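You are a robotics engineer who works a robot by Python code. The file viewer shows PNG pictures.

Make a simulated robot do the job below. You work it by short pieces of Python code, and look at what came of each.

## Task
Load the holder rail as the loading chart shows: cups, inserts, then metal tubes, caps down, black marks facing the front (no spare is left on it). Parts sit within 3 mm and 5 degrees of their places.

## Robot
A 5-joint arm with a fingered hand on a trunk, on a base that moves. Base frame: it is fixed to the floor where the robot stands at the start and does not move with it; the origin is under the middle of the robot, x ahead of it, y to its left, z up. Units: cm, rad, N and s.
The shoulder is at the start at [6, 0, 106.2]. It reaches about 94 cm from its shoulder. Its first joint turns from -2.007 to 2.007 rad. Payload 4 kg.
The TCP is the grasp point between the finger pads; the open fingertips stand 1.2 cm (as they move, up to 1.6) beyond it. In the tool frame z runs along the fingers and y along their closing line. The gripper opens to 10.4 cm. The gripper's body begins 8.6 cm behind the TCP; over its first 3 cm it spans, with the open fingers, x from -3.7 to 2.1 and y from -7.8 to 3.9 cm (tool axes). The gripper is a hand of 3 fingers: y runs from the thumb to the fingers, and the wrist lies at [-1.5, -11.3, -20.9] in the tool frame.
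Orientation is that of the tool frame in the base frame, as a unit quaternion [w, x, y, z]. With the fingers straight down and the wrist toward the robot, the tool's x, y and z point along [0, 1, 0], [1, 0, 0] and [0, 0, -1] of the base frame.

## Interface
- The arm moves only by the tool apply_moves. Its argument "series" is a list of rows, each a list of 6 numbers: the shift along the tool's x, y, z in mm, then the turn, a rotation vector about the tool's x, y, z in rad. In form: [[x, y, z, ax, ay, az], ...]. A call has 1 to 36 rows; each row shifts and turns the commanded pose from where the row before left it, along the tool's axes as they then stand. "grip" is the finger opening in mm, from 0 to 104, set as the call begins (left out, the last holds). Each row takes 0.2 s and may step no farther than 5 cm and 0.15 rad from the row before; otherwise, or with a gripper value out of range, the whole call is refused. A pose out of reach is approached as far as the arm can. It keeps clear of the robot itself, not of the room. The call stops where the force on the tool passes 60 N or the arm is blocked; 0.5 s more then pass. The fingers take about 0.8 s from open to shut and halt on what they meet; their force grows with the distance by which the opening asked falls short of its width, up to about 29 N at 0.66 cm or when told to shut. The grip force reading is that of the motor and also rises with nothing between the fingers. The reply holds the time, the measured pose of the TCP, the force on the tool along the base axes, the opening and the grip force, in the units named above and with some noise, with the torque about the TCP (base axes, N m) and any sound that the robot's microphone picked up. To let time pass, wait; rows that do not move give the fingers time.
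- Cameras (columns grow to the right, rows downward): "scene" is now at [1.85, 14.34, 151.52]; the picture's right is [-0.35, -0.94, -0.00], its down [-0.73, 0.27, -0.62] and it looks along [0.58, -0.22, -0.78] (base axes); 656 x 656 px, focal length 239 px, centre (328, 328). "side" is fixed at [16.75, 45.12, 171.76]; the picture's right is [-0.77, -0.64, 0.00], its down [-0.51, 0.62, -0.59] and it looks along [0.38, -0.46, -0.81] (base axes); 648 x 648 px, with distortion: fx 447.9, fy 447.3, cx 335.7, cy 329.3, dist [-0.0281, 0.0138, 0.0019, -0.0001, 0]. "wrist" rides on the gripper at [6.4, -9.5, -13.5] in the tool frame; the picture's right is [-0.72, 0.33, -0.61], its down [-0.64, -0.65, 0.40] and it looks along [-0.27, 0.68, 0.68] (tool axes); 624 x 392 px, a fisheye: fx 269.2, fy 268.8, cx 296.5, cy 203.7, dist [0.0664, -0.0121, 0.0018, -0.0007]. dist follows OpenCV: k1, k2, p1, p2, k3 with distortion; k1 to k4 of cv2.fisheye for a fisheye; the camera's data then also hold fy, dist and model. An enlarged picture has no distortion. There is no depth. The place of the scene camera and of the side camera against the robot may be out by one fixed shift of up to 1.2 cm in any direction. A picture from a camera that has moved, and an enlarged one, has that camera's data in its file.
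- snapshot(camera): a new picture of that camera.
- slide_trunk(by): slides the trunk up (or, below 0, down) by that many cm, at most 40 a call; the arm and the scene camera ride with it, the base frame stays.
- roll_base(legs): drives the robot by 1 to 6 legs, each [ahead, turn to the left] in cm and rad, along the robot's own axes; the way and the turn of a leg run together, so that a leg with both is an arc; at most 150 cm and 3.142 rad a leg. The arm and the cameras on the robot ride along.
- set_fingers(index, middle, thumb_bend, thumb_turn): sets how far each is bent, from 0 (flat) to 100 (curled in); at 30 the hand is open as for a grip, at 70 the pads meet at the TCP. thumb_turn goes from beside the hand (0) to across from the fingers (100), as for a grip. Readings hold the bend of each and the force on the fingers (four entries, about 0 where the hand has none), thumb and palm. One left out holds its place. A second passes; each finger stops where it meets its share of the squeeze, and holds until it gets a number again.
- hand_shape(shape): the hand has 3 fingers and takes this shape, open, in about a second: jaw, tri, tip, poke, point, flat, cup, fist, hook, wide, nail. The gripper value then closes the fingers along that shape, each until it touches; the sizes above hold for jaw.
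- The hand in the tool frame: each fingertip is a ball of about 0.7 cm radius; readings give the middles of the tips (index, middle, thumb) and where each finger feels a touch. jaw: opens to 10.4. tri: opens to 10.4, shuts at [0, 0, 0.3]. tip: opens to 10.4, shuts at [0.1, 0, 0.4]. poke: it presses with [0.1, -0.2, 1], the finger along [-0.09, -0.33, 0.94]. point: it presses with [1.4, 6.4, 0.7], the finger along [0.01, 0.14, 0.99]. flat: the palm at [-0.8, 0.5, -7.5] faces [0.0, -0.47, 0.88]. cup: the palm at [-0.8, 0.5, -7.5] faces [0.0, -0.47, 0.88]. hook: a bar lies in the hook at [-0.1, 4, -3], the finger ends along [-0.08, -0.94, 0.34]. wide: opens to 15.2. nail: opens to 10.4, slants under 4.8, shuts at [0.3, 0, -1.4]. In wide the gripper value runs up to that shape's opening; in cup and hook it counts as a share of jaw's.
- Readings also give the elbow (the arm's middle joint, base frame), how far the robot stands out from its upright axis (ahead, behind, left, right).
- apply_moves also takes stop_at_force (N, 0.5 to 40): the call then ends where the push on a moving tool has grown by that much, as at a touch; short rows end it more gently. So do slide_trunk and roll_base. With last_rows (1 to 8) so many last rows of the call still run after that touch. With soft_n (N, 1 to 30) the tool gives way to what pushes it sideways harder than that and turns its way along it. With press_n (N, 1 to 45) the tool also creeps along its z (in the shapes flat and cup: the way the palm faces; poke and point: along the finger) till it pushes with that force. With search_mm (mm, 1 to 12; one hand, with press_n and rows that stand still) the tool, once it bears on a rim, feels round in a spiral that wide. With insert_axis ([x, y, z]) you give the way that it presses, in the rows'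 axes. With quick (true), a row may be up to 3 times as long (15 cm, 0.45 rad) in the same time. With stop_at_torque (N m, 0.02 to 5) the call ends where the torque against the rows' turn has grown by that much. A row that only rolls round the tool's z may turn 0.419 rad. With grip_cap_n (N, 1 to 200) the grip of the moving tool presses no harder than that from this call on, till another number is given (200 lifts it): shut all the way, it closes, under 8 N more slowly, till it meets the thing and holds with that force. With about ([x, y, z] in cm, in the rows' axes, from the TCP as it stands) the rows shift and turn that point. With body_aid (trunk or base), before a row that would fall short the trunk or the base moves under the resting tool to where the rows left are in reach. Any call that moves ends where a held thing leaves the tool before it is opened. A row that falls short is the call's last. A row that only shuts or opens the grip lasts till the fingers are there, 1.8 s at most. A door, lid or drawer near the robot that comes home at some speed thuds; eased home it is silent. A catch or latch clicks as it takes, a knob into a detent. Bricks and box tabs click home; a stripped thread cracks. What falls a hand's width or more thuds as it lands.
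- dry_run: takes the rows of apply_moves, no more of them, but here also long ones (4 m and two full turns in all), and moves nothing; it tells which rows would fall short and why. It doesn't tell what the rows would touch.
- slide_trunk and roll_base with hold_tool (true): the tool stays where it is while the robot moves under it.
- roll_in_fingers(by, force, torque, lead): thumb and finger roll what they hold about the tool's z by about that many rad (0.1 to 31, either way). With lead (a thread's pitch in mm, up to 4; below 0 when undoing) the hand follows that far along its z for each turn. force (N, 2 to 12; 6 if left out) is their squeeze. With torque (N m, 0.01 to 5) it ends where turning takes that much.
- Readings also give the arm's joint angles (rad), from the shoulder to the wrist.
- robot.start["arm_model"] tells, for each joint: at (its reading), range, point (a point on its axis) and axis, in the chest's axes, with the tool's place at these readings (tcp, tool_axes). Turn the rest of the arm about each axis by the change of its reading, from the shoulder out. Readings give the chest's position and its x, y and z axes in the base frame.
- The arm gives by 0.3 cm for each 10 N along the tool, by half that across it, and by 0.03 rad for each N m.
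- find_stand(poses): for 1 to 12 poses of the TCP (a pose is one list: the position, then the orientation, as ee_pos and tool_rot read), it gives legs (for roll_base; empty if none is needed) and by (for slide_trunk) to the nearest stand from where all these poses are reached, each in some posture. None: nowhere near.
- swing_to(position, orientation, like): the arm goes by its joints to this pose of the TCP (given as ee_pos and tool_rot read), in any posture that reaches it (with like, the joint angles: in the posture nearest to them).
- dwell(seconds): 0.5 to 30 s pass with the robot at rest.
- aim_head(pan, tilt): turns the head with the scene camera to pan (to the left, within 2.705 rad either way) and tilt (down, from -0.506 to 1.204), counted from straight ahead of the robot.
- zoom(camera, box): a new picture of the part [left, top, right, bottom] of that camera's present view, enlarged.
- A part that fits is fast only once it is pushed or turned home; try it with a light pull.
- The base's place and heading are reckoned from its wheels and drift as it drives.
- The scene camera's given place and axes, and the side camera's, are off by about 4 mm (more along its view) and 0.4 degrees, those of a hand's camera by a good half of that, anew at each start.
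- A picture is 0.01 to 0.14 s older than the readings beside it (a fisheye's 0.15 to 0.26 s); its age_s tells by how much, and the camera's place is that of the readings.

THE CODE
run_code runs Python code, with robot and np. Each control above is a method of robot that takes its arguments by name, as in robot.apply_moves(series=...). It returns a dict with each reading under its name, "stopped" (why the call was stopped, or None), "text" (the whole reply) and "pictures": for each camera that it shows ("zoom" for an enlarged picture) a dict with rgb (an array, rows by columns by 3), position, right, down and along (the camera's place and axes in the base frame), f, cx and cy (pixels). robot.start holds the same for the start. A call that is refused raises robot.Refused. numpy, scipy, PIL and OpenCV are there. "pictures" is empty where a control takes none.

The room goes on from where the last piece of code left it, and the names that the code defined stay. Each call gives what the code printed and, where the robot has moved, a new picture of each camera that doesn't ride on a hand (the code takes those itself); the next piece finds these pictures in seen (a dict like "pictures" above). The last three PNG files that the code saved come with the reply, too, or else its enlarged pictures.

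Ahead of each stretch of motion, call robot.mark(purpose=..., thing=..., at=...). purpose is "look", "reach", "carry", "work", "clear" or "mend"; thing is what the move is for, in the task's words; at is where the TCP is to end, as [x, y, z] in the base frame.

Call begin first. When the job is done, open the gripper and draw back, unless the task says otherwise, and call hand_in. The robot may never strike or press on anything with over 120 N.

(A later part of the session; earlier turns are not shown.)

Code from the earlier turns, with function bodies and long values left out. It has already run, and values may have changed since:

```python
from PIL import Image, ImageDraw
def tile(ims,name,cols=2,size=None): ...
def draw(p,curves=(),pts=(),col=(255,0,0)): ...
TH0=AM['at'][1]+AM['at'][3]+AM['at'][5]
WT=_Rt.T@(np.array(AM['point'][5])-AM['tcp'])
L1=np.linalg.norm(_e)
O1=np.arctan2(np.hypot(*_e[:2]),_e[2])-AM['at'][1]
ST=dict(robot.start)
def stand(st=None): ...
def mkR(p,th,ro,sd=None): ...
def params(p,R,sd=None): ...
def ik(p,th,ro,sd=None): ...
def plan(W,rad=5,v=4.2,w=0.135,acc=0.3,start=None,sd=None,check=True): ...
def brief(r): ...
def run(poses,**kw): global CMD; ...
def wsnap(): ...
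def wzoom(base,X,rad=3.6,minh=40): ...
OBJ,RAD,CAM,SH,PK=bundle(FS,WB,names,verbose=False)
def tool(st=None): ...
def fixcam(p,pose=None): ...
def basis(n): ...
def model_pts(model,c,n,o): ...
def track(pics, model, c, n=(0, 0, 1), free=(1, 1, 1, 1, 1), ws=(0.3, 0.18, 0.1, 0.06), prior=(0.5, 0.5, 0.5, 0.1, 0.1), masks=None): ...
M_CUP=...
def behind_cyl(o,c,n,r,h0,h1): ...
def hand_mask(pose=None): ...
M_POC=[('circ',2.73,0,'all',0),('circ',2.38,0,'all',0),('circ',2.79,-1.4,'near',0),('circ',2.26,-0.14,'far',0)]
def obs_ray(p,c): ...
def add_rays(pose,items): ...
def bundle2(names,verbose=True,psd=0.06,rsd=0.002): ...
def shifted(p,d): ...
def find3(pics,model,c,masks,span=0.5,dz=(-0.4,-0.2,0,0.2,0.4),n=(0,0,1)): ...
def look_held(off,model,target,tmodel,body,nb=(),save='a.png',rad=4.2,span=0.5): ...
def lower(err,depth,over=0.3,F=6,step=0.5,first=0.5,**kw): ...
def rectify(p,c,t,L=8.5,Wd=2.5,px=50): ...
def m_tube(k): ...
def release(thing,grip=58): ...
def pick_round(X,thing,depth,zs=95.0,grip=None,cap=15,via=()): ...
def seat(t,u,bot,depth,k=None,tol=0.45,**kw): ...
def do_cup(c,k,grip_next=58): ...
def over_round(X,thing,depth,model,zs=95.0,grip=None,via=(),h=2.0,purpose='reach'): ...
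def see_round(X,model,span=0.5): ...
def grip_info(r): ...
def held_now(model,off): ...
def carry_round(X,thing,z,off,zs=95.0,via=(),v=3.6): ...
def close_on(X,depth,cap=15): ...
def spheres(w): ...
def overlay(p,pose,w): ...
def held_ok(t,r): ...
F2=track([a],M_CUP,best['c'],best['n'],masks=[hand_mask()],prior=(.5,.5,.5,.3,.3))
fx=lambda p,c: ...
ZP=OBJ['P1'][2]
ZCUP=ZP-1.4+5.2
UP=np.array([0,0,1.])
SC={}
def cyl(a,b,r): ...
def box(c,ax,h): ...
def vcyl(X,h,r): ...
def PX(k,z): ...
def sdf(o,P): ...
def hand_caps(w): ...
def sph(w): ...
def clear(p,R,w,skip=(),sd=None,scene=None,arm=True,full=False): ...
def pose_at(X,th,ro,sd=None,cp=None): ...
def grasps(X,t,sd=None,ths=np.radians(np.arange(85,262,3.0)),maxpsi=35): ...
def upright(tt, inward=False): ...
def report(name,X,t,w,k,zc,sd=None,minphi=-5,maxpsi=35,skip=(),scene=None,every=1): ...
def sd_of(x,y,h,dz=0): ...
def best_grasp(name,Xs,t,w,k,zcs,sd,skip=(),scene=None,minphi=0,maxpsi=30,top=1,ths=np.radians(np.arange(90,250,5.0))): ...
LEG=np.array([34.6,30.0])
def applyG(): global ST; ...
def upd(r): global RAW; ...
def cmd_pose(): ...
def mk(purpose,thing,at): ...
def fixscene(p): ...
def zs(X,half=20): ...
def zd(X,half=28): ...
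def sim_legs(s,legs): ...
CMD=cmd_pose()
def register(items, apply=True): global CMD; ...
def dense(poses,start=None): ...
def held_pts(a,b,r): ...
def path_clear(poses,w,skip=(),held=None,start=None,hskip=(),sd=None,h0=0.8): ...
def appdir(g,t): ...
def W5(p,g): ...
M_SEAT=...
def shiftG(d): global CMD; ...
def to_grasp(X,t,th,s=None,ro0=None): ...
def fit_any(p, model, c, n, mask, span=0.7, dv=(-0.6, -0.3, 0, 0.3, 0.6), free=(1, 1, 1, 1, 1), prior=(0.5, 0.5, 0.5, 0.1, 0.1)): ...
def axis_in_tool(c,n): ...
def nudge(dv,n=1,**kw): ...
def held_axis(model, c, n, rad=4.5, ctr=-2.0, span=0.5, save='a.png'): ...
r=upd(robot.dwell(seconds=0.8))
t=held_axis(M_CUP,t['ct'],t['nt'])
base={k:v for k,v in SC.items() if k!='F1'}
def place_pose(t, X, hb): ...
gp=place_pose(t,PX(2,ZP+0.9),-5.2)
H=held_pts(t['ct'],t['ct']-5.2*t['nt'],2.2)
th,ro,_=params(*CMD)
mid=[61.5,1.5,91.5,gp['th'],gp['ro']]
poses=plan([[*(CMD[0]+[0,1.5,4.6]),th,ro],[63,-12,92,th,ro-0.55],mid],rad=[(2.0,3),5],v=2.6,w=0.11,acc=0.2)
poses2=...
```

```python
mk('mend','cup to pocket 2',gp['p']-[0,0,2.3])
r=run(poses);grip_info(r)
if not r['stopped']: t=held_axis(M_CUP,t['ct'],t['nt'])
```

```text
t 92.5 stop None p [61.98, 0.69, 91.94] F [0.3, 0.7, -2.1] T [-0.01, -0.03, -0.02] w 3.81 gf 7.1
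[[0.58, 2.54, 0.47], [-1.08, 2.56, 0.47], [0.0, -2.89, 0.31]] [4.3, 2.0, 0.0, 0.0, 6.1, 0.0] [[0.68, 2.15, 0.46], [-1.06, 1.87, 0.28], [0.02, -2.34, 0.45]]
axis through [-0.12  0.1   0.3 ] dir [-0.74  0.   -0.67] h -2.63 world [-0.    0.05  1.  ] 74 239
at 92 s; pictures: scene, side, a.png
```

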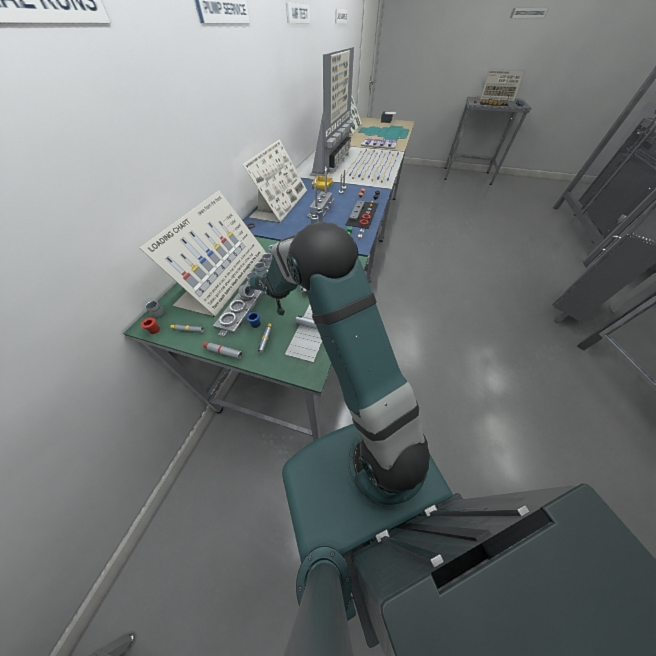

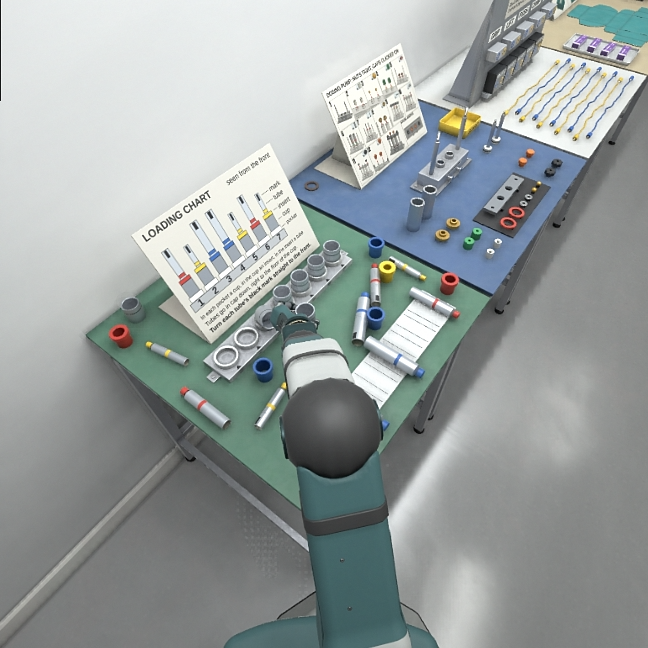

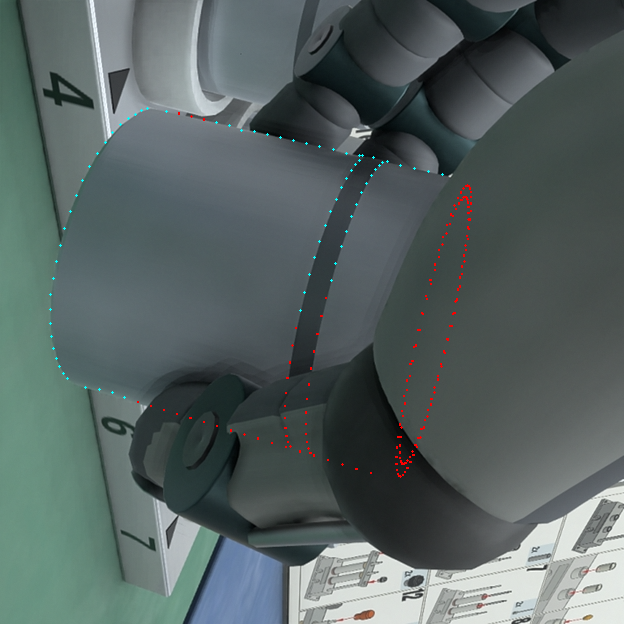

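```python
nt=t['nt']*0.6+0.4*np.array([-0.77,0,-0.64]);t['nt']=nt/np.linalg.norm(nt)
gp=place_pose(t,PX(2,ZP+1.0),-5.2)
poses2=plan([[63.3,11,92.8,gp['th'],gp['ro']],W5(gp['p']+[0,0,1.3],gp),W5(gp['p'],gp)],rad=[3,(2.5,1)],v=2.2,acc=0.25)
path_clear(poses2,3.9,held=H)
r=run(poses2);grip_info(r)
w=fixcam(wsnap());pw=fixcam(wzoom(w,PX(2,ZP+1.5),5));pd=zd(PX(2,ZP+2),30);ps=zs(PX(2,ZP+2),22)
P,R=tool();cc=P+R@t['ct'];nn=R@t['nt']
tile([draw(q,[model_pts(M_CUP,cc,nn,q['position'])[0],model_pts(M_POC,OBJ['P2'],UP,q['position'])[0]]) for q in(pw,pd,ps)],'a.png')
```

```text
12 rows; clearance [('held-P2', (1.02, '18/18')), ('held-F2', (1.04, '14/18')), ('F2', (1.54, (0.8, 3.7, -1.1), '2/18')), ('held-P1', (1.95, '18/18')), ('held-P3', (2.03, '18/18')), ('held-IB1', (2.18, '11/18'))]
t 95.4 stop None p [70.62, 10.8, 91.12] F [-0.6, 0.6, 0.0] T [-0.02, 0.01, 0.01] w 3.81 gf 7.2
[[0.58, 2.54, 0.47], [-1.08, 2.56, 0.47], [-0.08, -2.84, 0.32]] [4.1, 1.9, 0.0, 0.1, 6.2, 0.0] [[0.58, 2.01, 0.43], [-0.96, 1.93, 0.27], [-0.04, -2.21, 0.45]]
at 95 s; pictures: scene, side, a.png
```

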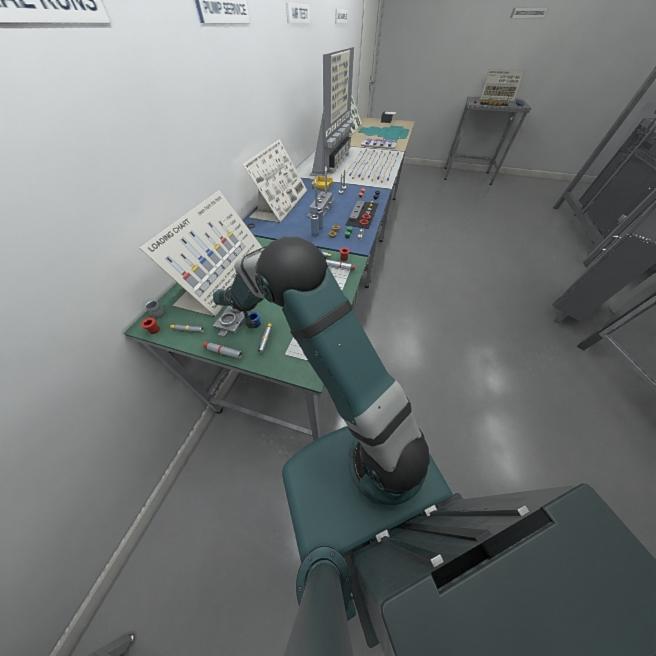

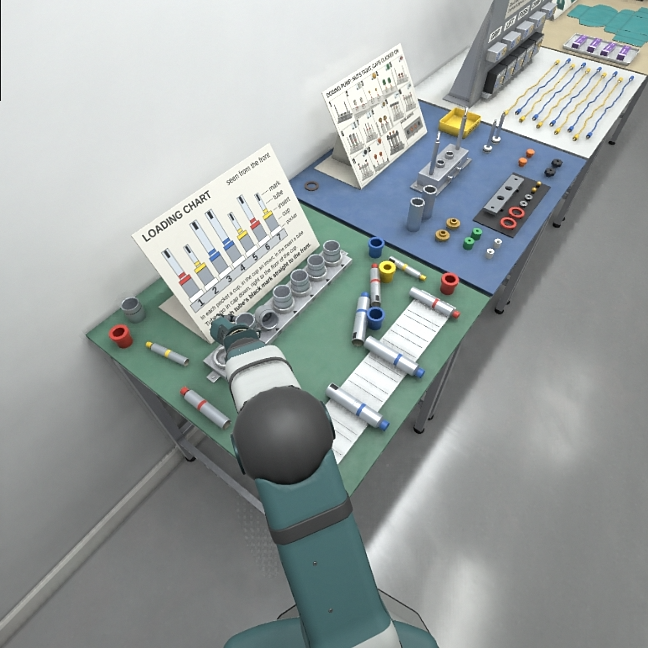

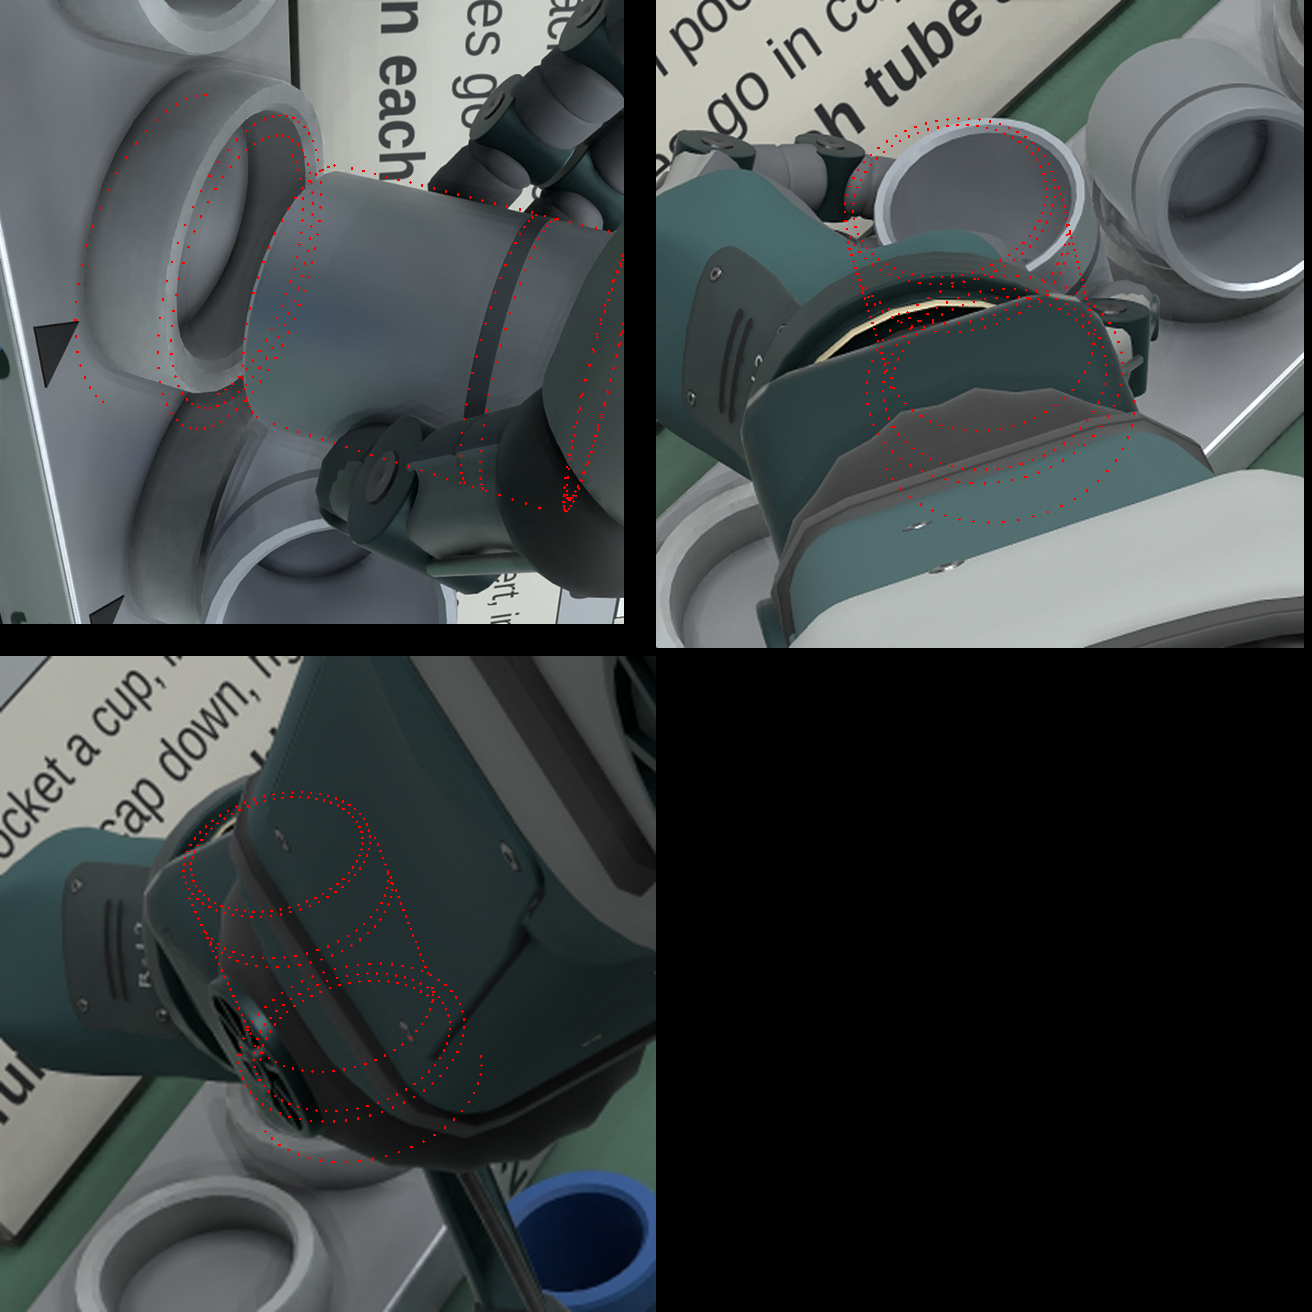

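```python
def robot_mask(o,w,pose=None,grow=0.15):
    P0,R=pose or tool();S=sph(w);C=P0+S[:,:3]@R.T;r=S[:,3]+grow
    sh,h=stand();th,ro,_=params(P0,R);q=ik(P0,th,ro);wr=P0+R@WT;d=wr-sh;d[2]=0;d/=np.linalg.norm(d);el=sh+L1*(np.sin(q[1]+O1)*d+np.cos(q[1]+O1)*UP)
    C=np.vstack([C,np.linspace(wr,el,14),np.linspace(el,sh,10)]);r=np.r_[r,np.linspace(4.2,5.8,14),[6]*10]
    def f(P):
        V=P-o;L=np.linalg.norm(V,axis=1);V=V/L[:,None];s=V@(C-o).T
        return ((((C-o)**2).sum(1)[None]-s**2<r**2)&(s<L[:,None]-0.3)&(s>0)).any(1)
    return f
def align(t,model,body,target,tmodel,nb=(),use=('side',),rad=5,span=0.8,hctr=1.5,save='a.png',nbmodel=None):
    # where the held thing is in the map, the hand camera being tied to the target that it sees
    w=fixcam(wsnap());P,R=tool();target=np.array(target,float)
    pw=fixcam(wzoom(w,target+[0,0,hctr],rad));hm=hand_mask()
    cc=P+R@t['ct'];nn=R@t['nt'];bc=behind_cyl(pw['position'],cc,nn,body[0]+0.1,body[1]-0.1,0.1)
    pics=[pw];masks=[lambda X:hm(X)|bc(X)]
    for X in nb: pics.append(shifted(fixcam(wzoom(w,X)),X-target));masks.append(None)
    u=find3(pics,tmodel,target,masks,span);d=u['c']-target
    ph=fixcam(wzoom(w,cc+nn*body[1]*0.5,max(4.2,abs(body[1])*0.6)))
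    pics=[shifted(ph,d)];masks=[lambda X:hm(X+d)];pose=(P-d,R)
    for cam in use:
        q=(zd if cam=='side' else zs)(cc-d+nn*body[1]*0.4,{'side':5.5,'scene':4}[cam]*max(5.5,abs(body[1])*0.75))
        pics.append(q);masks.append(robot_mask(q['position'],ST['grip_width'],pose))
    h=track(pics,model,cc-d,nn,masks=masks,ws=(0.25,0.15,0.08,0.05))
    bot=h['c']+h['n']*body[1];err=target-bot
    h.update(ct=R.T@(h['c']+d-P),nt=R.T@h['n'],d=d,err=err,u=u,w=w)
    print('map offset',d,u['good'],u['tot'],'| held axis',h['n'].round(3),h['good'],h['tot'],'err',err)
    if save: tile(u['ims'][:1]+h['ims']+u['ims'][1:],save,2,550)
    return h
h=align(t,M_CUP,(2.2,-5.2),OBJ['P2'],M_POC,nb=[OBJ['P1']])
h0=align(t,M_CUP,(2.2,-5.2),OBJ['P2'],M_POC,nb=[OBJ['P1']],use=(),save=None)
```

```text
map offset [ 0.51  0.34 -0.21] 275 340 | held axis [-0.02  0.03  1.  ] 167 478 err [ 0.62  0.47 -1.31]
map offset [ 0.51  0.34 -0.21] 272 340 | held axis [-0.01  0.03  1.  ] 76 239 err [ 0.54  0.53 -1.27]
at 95 s; pictures: a.png
```

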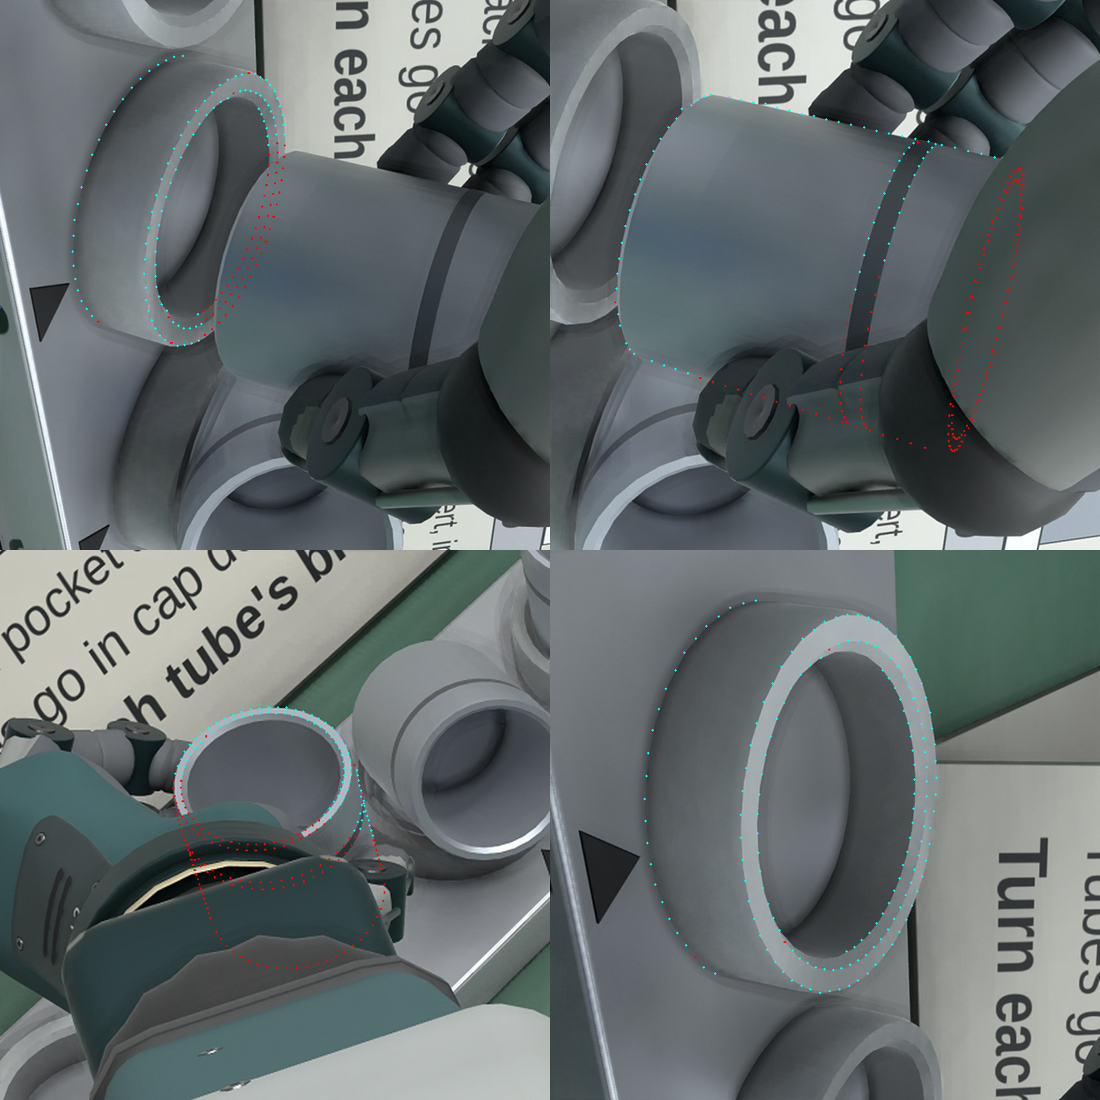

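```python
def correct(h,target,hb,gap,n=2):
    P,R=tool();bias=CMD[0]-P
    gp=place_pose(h,np.array(target)+h['d']+[0,0,gap],hb);th,ro,_=params(*CMD)
    # keep the servo's own small angle error out of the command
    tm,rm,_=params(P,R);A=np.r_[CMD[0],th,ro];B=np.r_[gp['p']+bias,gp['th']+th-tm,gp['ro']+ro-rm]
    X=[A+(B-A)*np.array([min(1,1.4*k/n)]*2+[k/n]+[min(1,1.4*k/n)]*2) for k in range(1,n+1)]
    return run([(x[:3],mkR(x[:3],x[3],x[4])) for x in X])
correct(h,OBJ['P2'],-5.2,0.55)
h=align(h,M_CUP,(2.2,-5.2),OBJ['P2'],M_POC,nb=[OBJ['P1']])
```

```text
t 96.2 stop None p [71.25, 11.2, 90.47] F [-0.1, 0.1, -0.8] T [0.0, 0.01, 0.01] w 3.81 gf 6.9
map offset [ 0.42  0.41 -0.17] 257 340 | held axis [0.01 0.01 1.  ] 153 478 err [ 0.1   0.12 -0.53]
at 96 s; pictures: scene, side, a.png
```

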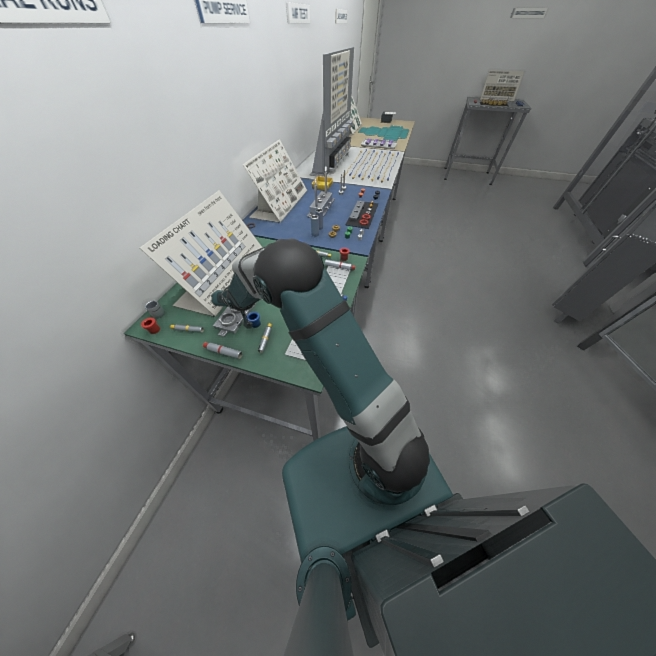

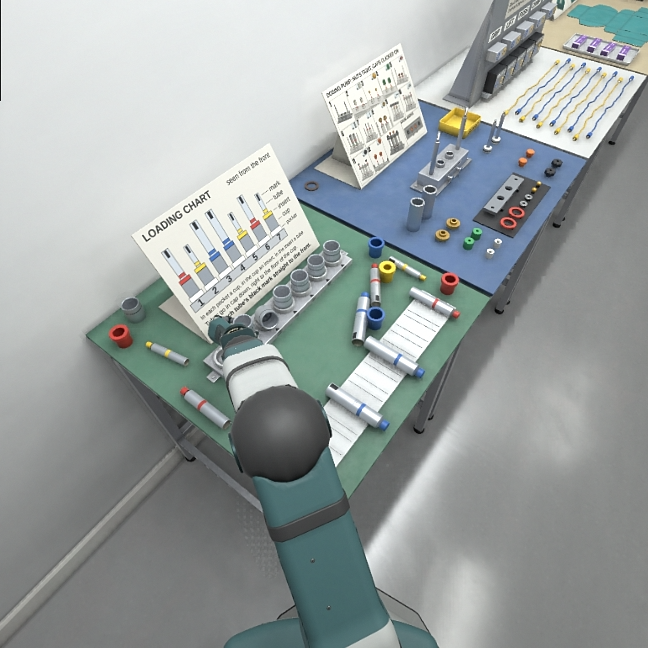

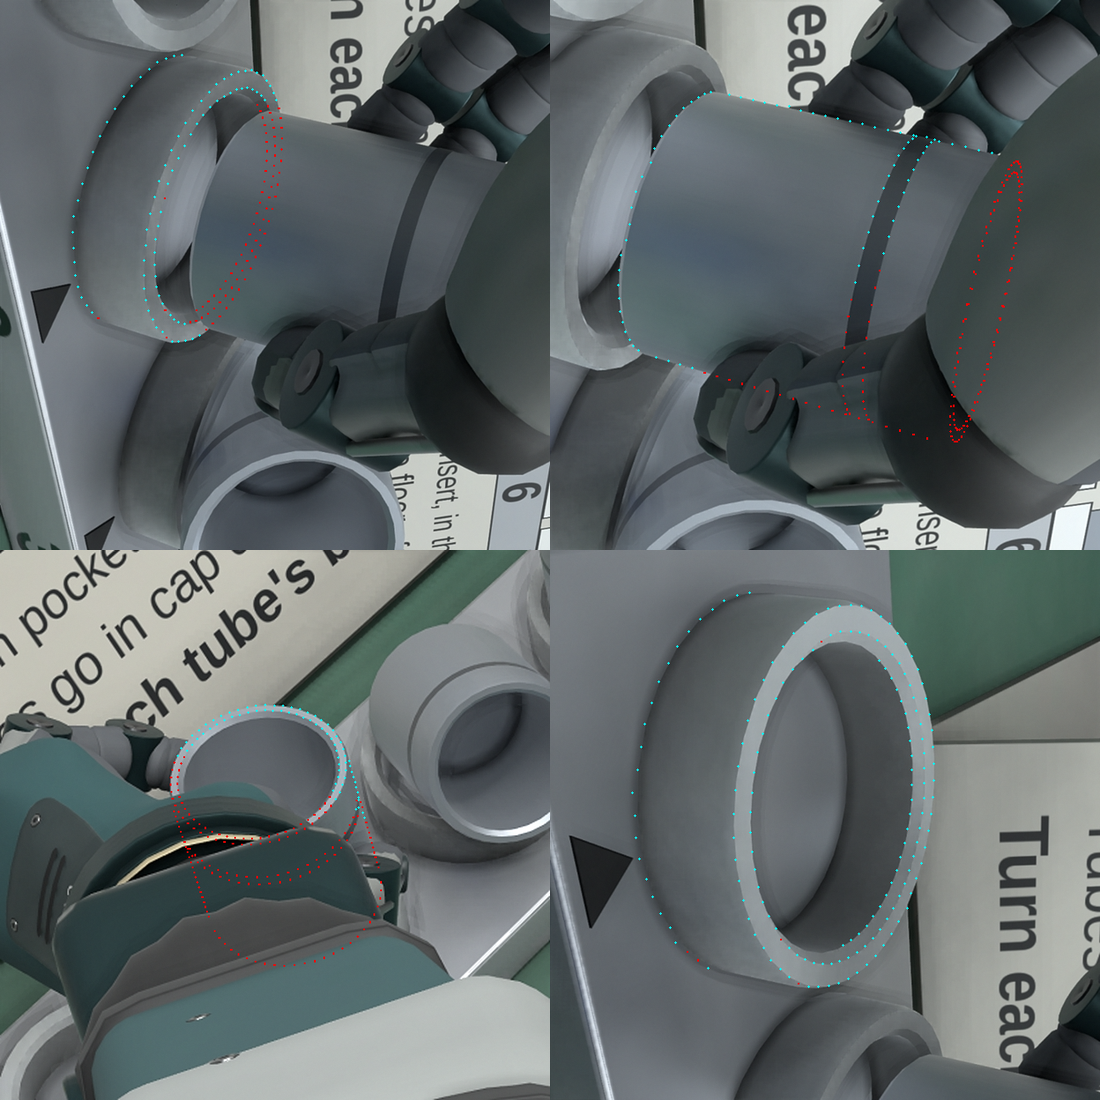

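```python
r=lower(h['err'],1.4,over=0.15,F=3.5,first=0.3,step=0.45);grip_info(r)
h=align(h,M_CUP,(2.2,-5.2),OBJ['P2'],M_POC,nb=[OBJ['P1']])
```

```text
t 97.5 stop stopped in row 4: the force on the tool changed by as much as was asked; the commanded pose now lies on the row's line, as far along as the tool got p [71.42, 11.28, 89.49] F [-0.8, -0.3, -0.6] T [0.02, 0.01, 0.0] w 3.71 gf 7.0
went down 0.92 of 1.93
[[0.58, 2.54, 0.47], [-1.1, 2.46, 0.4], [0.16, -2.91, 0.35]] [3.9, 1.7, 0.1, 0.0, 6.6, 0.0] [[0.56, 2.03, 0.5], [-1.02, 1.88, 0.29], [0.05, -2.26, 0.4]]
map offset [ 0.48  0.45 -0.16] 254 340 | held axis [-0.08  0.01  1.  ] 95 478 err [-0.18 -0.01  0.28]
at 98 s; pictures: scene, side, a.png
```

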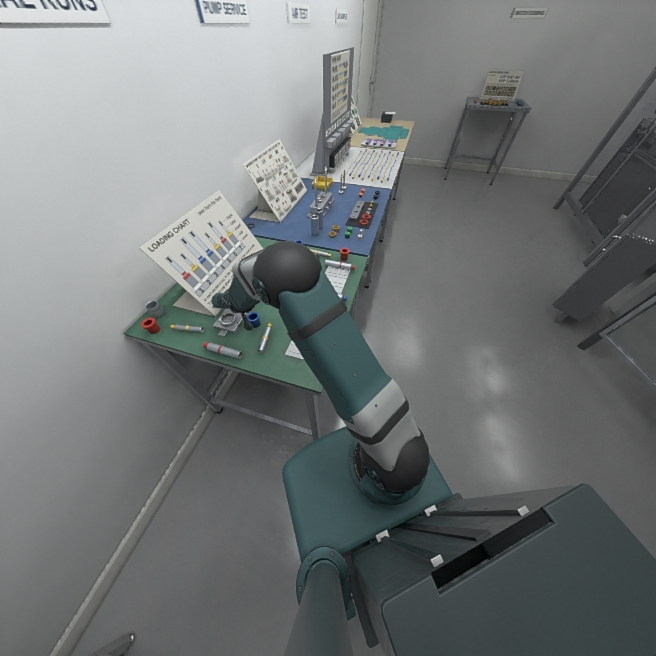

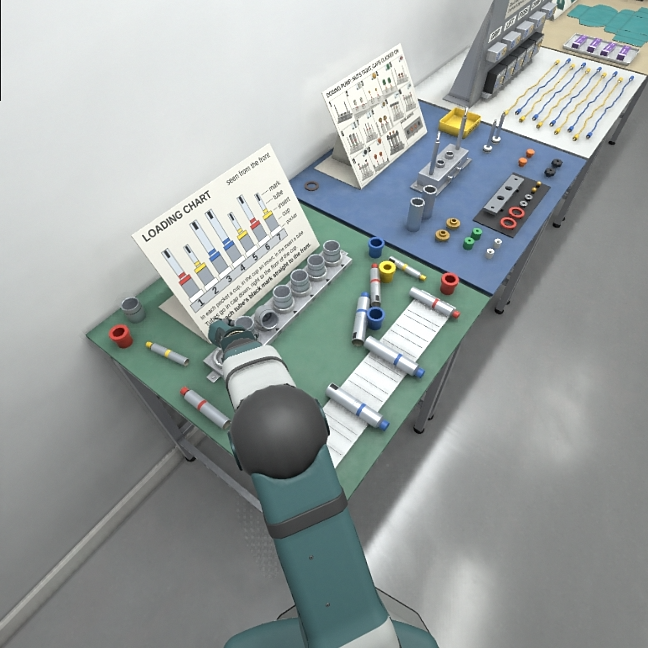

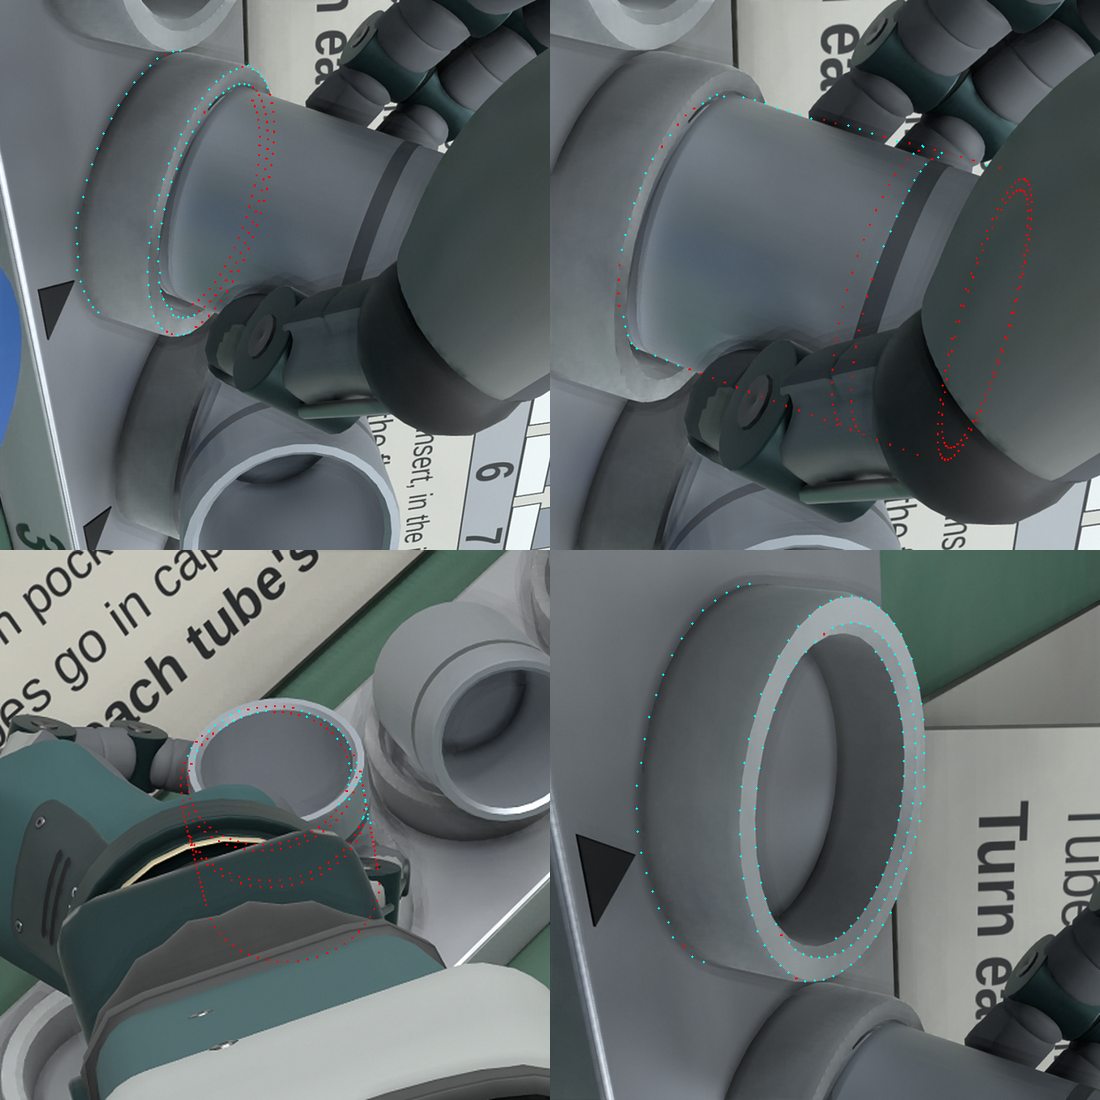

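```python
def refit(h,model,body,starts,rad=4.4,use=('side',)):
    P,R=tool();d=h['d'];w=h['w'];hm=hand_mask();cc=h['c']+d
    pw=shifted(fixcam(wzoom(w,cc+h['n']*body[1]*0.5,rad)),d);pics=[pw];masks=[lambda X:hm(X+d)]
    for cam in use:
        q=(zd if cam=='side' else zs)(h['c']+h['n']*body[1]*0.4,30);pics.append(q);masks.append(robot_mask(q['position'],ST['grip_width'],(P-d,R)))
    best=None
    for c,n in starts:
        u=track(pics,model,c,n,masks=masks,ws=(0.2,0.12,0.07,0.05))
        if best is None or u['good']>best['good']: best=u
    best.update(ct=R.T@(best['c']+d-P),nt=R.T@best['n'],d=d,w=w);tile(best['ims'],'a.png');return best
starts=[]
for nx in(-0.15,-0.08,0):
    for ny in(-0.1,-0.03,0.03):
        for dz in(-0.15,0.1):
            n=np.array([nx,ny,1]);n/=np.linalg.norm(n);starts.append((OBJ['P2']+[0.1,0.05,dz]+5.2*n,n))
h2=refit(h,M_CUP,(2.2,-5.2),starts);print(h2['n'],h2['good'],'bottom - pocket',h2['c']-5.2*h2['n']-OBJ['P2'],h2['ct'],h2['nt'],axis_in_tool(h2['c']+h2['d'],h2['n']))
```

```text
[-0.03 -0.09  1.  ] 147 bottom - pocket [ 0.16  0.07 -0.3 ] [-2.37 -0.18 -1.37] [-0.78 -0.06 -0.63] (array([-0.2 , -0.01,  0.39]), array([-0.78, -0.06, -0.63]), -2.7974636546176312)
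at 98 s; pictures: a.png
```

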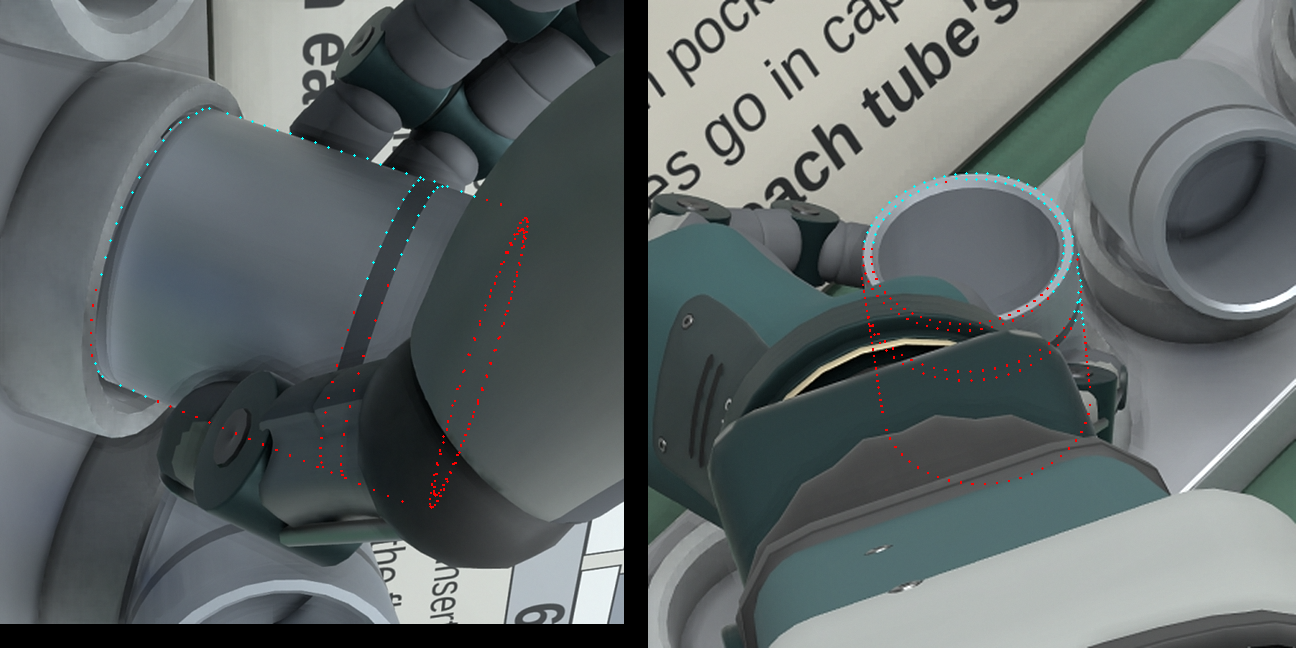

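```python
correct(h2,OBJ['P2']+[-0.03,0,0],-5.2,-0.25,n=3)
r=lower(np.array([0,0,0.25]),1.4,over=0.1,F=3.0,first=0.3,step=0.3);grip_info(r)
h=align(h2,M_CUP[:4]+[('sil',2.2,-3.6,-0.4)],(2.2,-5.2),OBJ['P2'],M_POC,nb=[OBJ['P1']])
```

```text
t 98.4 stop None p [71.35, 11.5, 89.49] F [0.6, 0.4, -1.3] T [-0.01, 0.03, 0.0] w 3.65 gf 7.3
t 100.1 stop stopped in row 5: the force on the tool changed by as much as was asked; the commanded pose now lies on the row's line, as far along as the tool got p [71.25, 11.55, 88.52] F [1.0, -0.3, 1.3] T [0.02, -0.05, 0.01] w 3.65 gf 7.6
went down 0.83 of 1.15
[[0.47, 2.54, 0.35], [-1.03, 2.45, 0.45], [0.01, -2.81, 0.3]] [5.7, 2.2, 0.0, 0.0, 5.9, 0.1] [[0.53, 2.26, 0.63], [-0.96, 1.85, 0.31], [-0.08, -2.29, 0.45]]
map offset [ 0.44  0.41 -0.15] 248 340 | held axis [ 0.04 -0.02  1.  ] 151 404 err [ 0.02 -0.06  1.14]
at 100 s; pictures: scene, side, a.png
```

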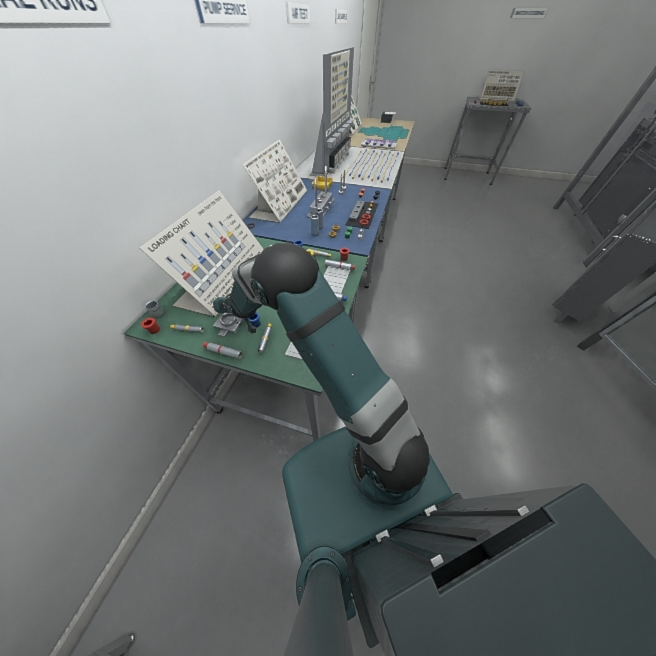

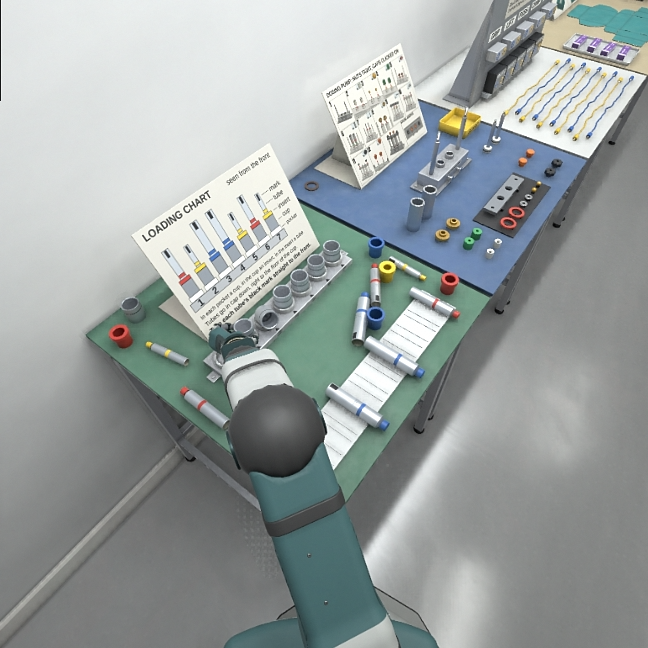

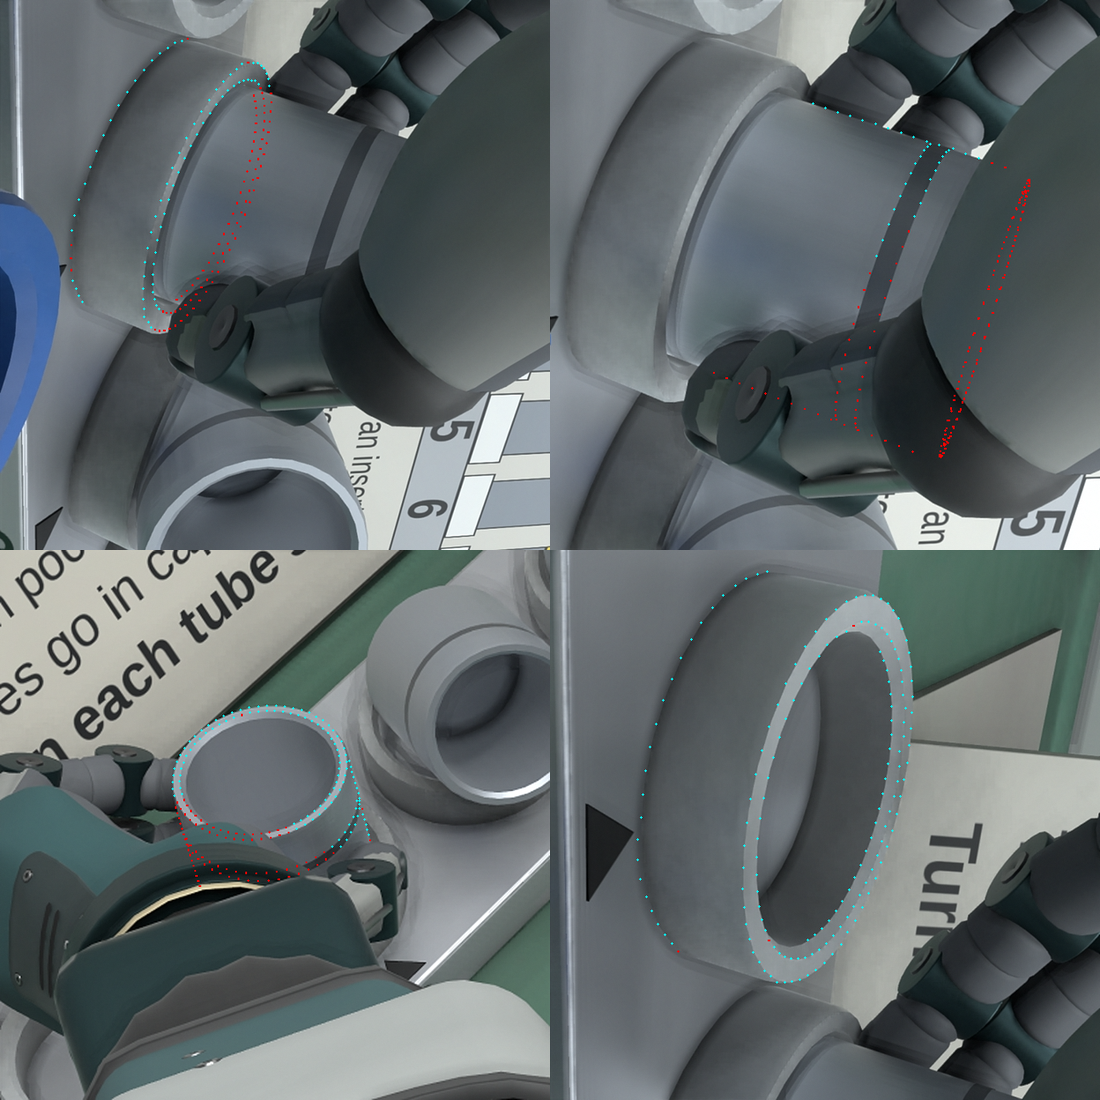

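```python
shiftG(-h['d'])
release('cup in pocket 2',54)
SC['cup2']=vcyl(PX(2,ZCUP),5.2,2.2)
th,ro,_=params(*CMD);sh,hd=stand();zt=CMD[1][:,2]
tgt=sh+44*np.array([np.cos(hd-0.45),np.sin(hd-0.45),0]);tgt[2]=103
poses=plan([[*(CMD[0]-2.5*zt+[0,0,4.5]),th,ro],[*tgt,np.radians(150),np.radians(40)]],rad=[(2,6)])
c=path_clear(poses,5.4)
legs=[[-8,0.8],[3,0.8],[28.5,-0.5],[1,-0.68]]
b=np.array(ST['chest position']);P=sim_legs((b[0],b[1],hd),legs);print(P[-1],np.hypot(*(P[60:,:2]-LEG).T).min())
if c>0.0: r=run(poses)
q=zd(PX(2,ZCUP-2),34);u=track(q,M_SEAT,PX(2,ZCUP));print(u['c']-PX(2,ZCUP),u['n'],u['good'],u['tot']);Image.fromarray(u['ims'][0]).save('a.png')
```

```text
t 101.5 stop None p [71.21, 11.53, 88.49] F [0.4, -0.4, 0.3] T [-0.01, -0.01, 0.02] w 5.44 gf 0.0
24 rows; clearance [('cup2', (0.33, (0.0, -3.4, 0.3), '1/57')), ('P2', (0.91, (0.6, 3.4, 0.4), '1/57')), ('rail', (2.09, (0.6, 3.4, 0.4), '1/57')), ('P1', (2.1, (0.8, 4.3, -1.2), '1/57')), ('F2', (2.57, (0.0, -3.4, 0.3), '2/57')), ('IB1', (5.89, (0.0, -3.4, 0.3), '7/57'))]
[27.73 68.02 -0.45] 38.63535519325905
t 106.7 stop None p [21.96, 2.88, 102.99] F [0.2, -0.4, 0.4] T [0.01, -0.01, 0.0] w 5.44 gf 0.1
[-0.24  0.07  0.32] [-0.01 -0.01  1.  ] 238 248
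at 107 s; pictures: scene, side, a.png
```

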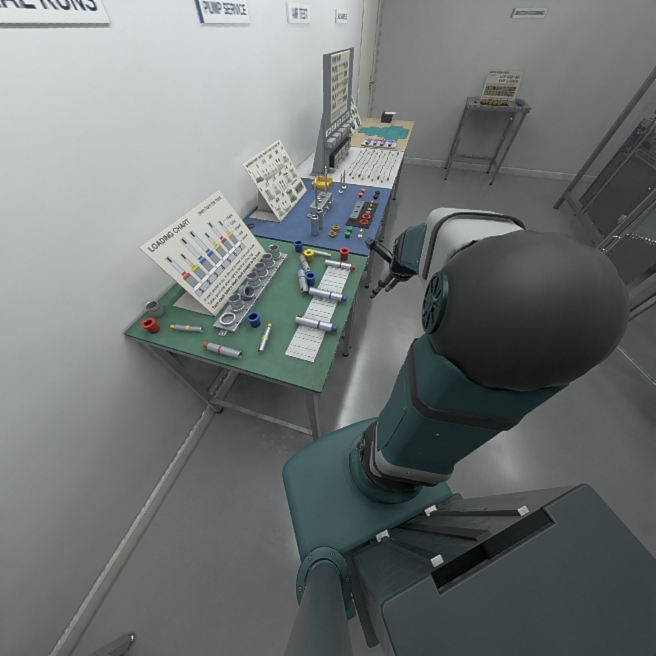

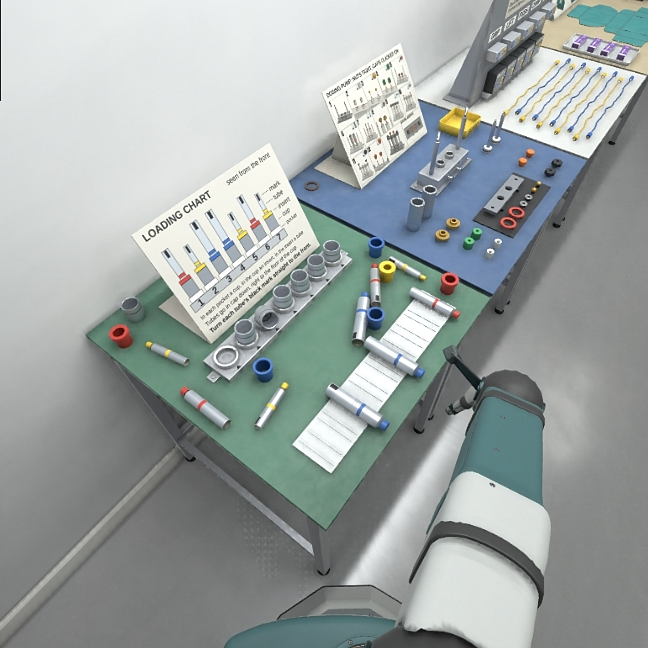

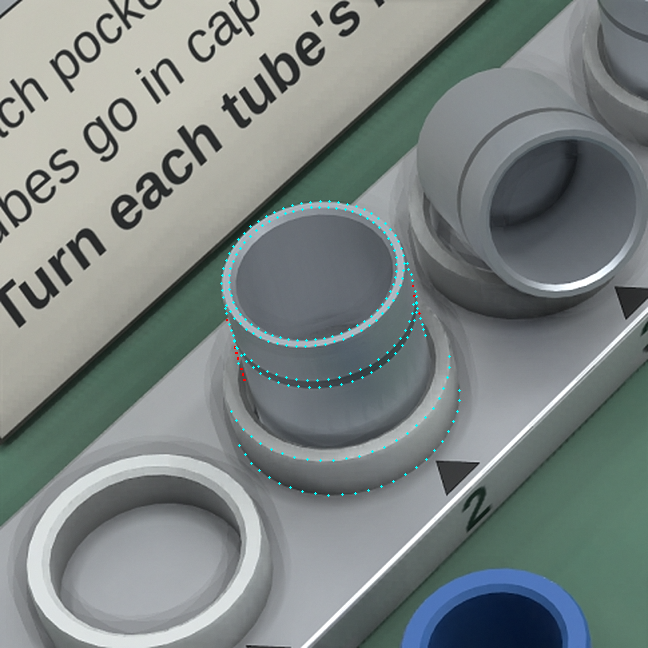

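```python
def drive(legs):
    global CMD
    r=upd(robot.roll_base(legs=[[float(a),float(b)] for a,b in legs]));brief(r);CMD=cmd_pose();print('chest',np.round(ST['chest position'],1),round(stand()[1],3));return r
mk('mend','cup leaning in pocket 3',F2['c']-1.7*F2['n'])
drive([[-8,0.8],[3,0.8],[28,-0.52],[2,-0.75]])
a=fixscene(robot.zoom(camera='scene',box=[90,170,330,410])['pictures']['zoom'])
w=fixcam(wsnap());Image.fromarray(w['rgb']).resize((1248,784),Image.LANCZOS).save('w.png');Image.fromarray(a['rgb']).save('a.png')
```

```text
t 114.8 stop None p [59.01, 28.69, 103.09] F [0.6, 0.4, -0.3] T [-0.02, 0.0, 0.01] w 5.44 gf 0.1
chest [ 28.   68.5 106.1] -0.516
at 115 s; pictures: scene, side, w.png, a.png
```

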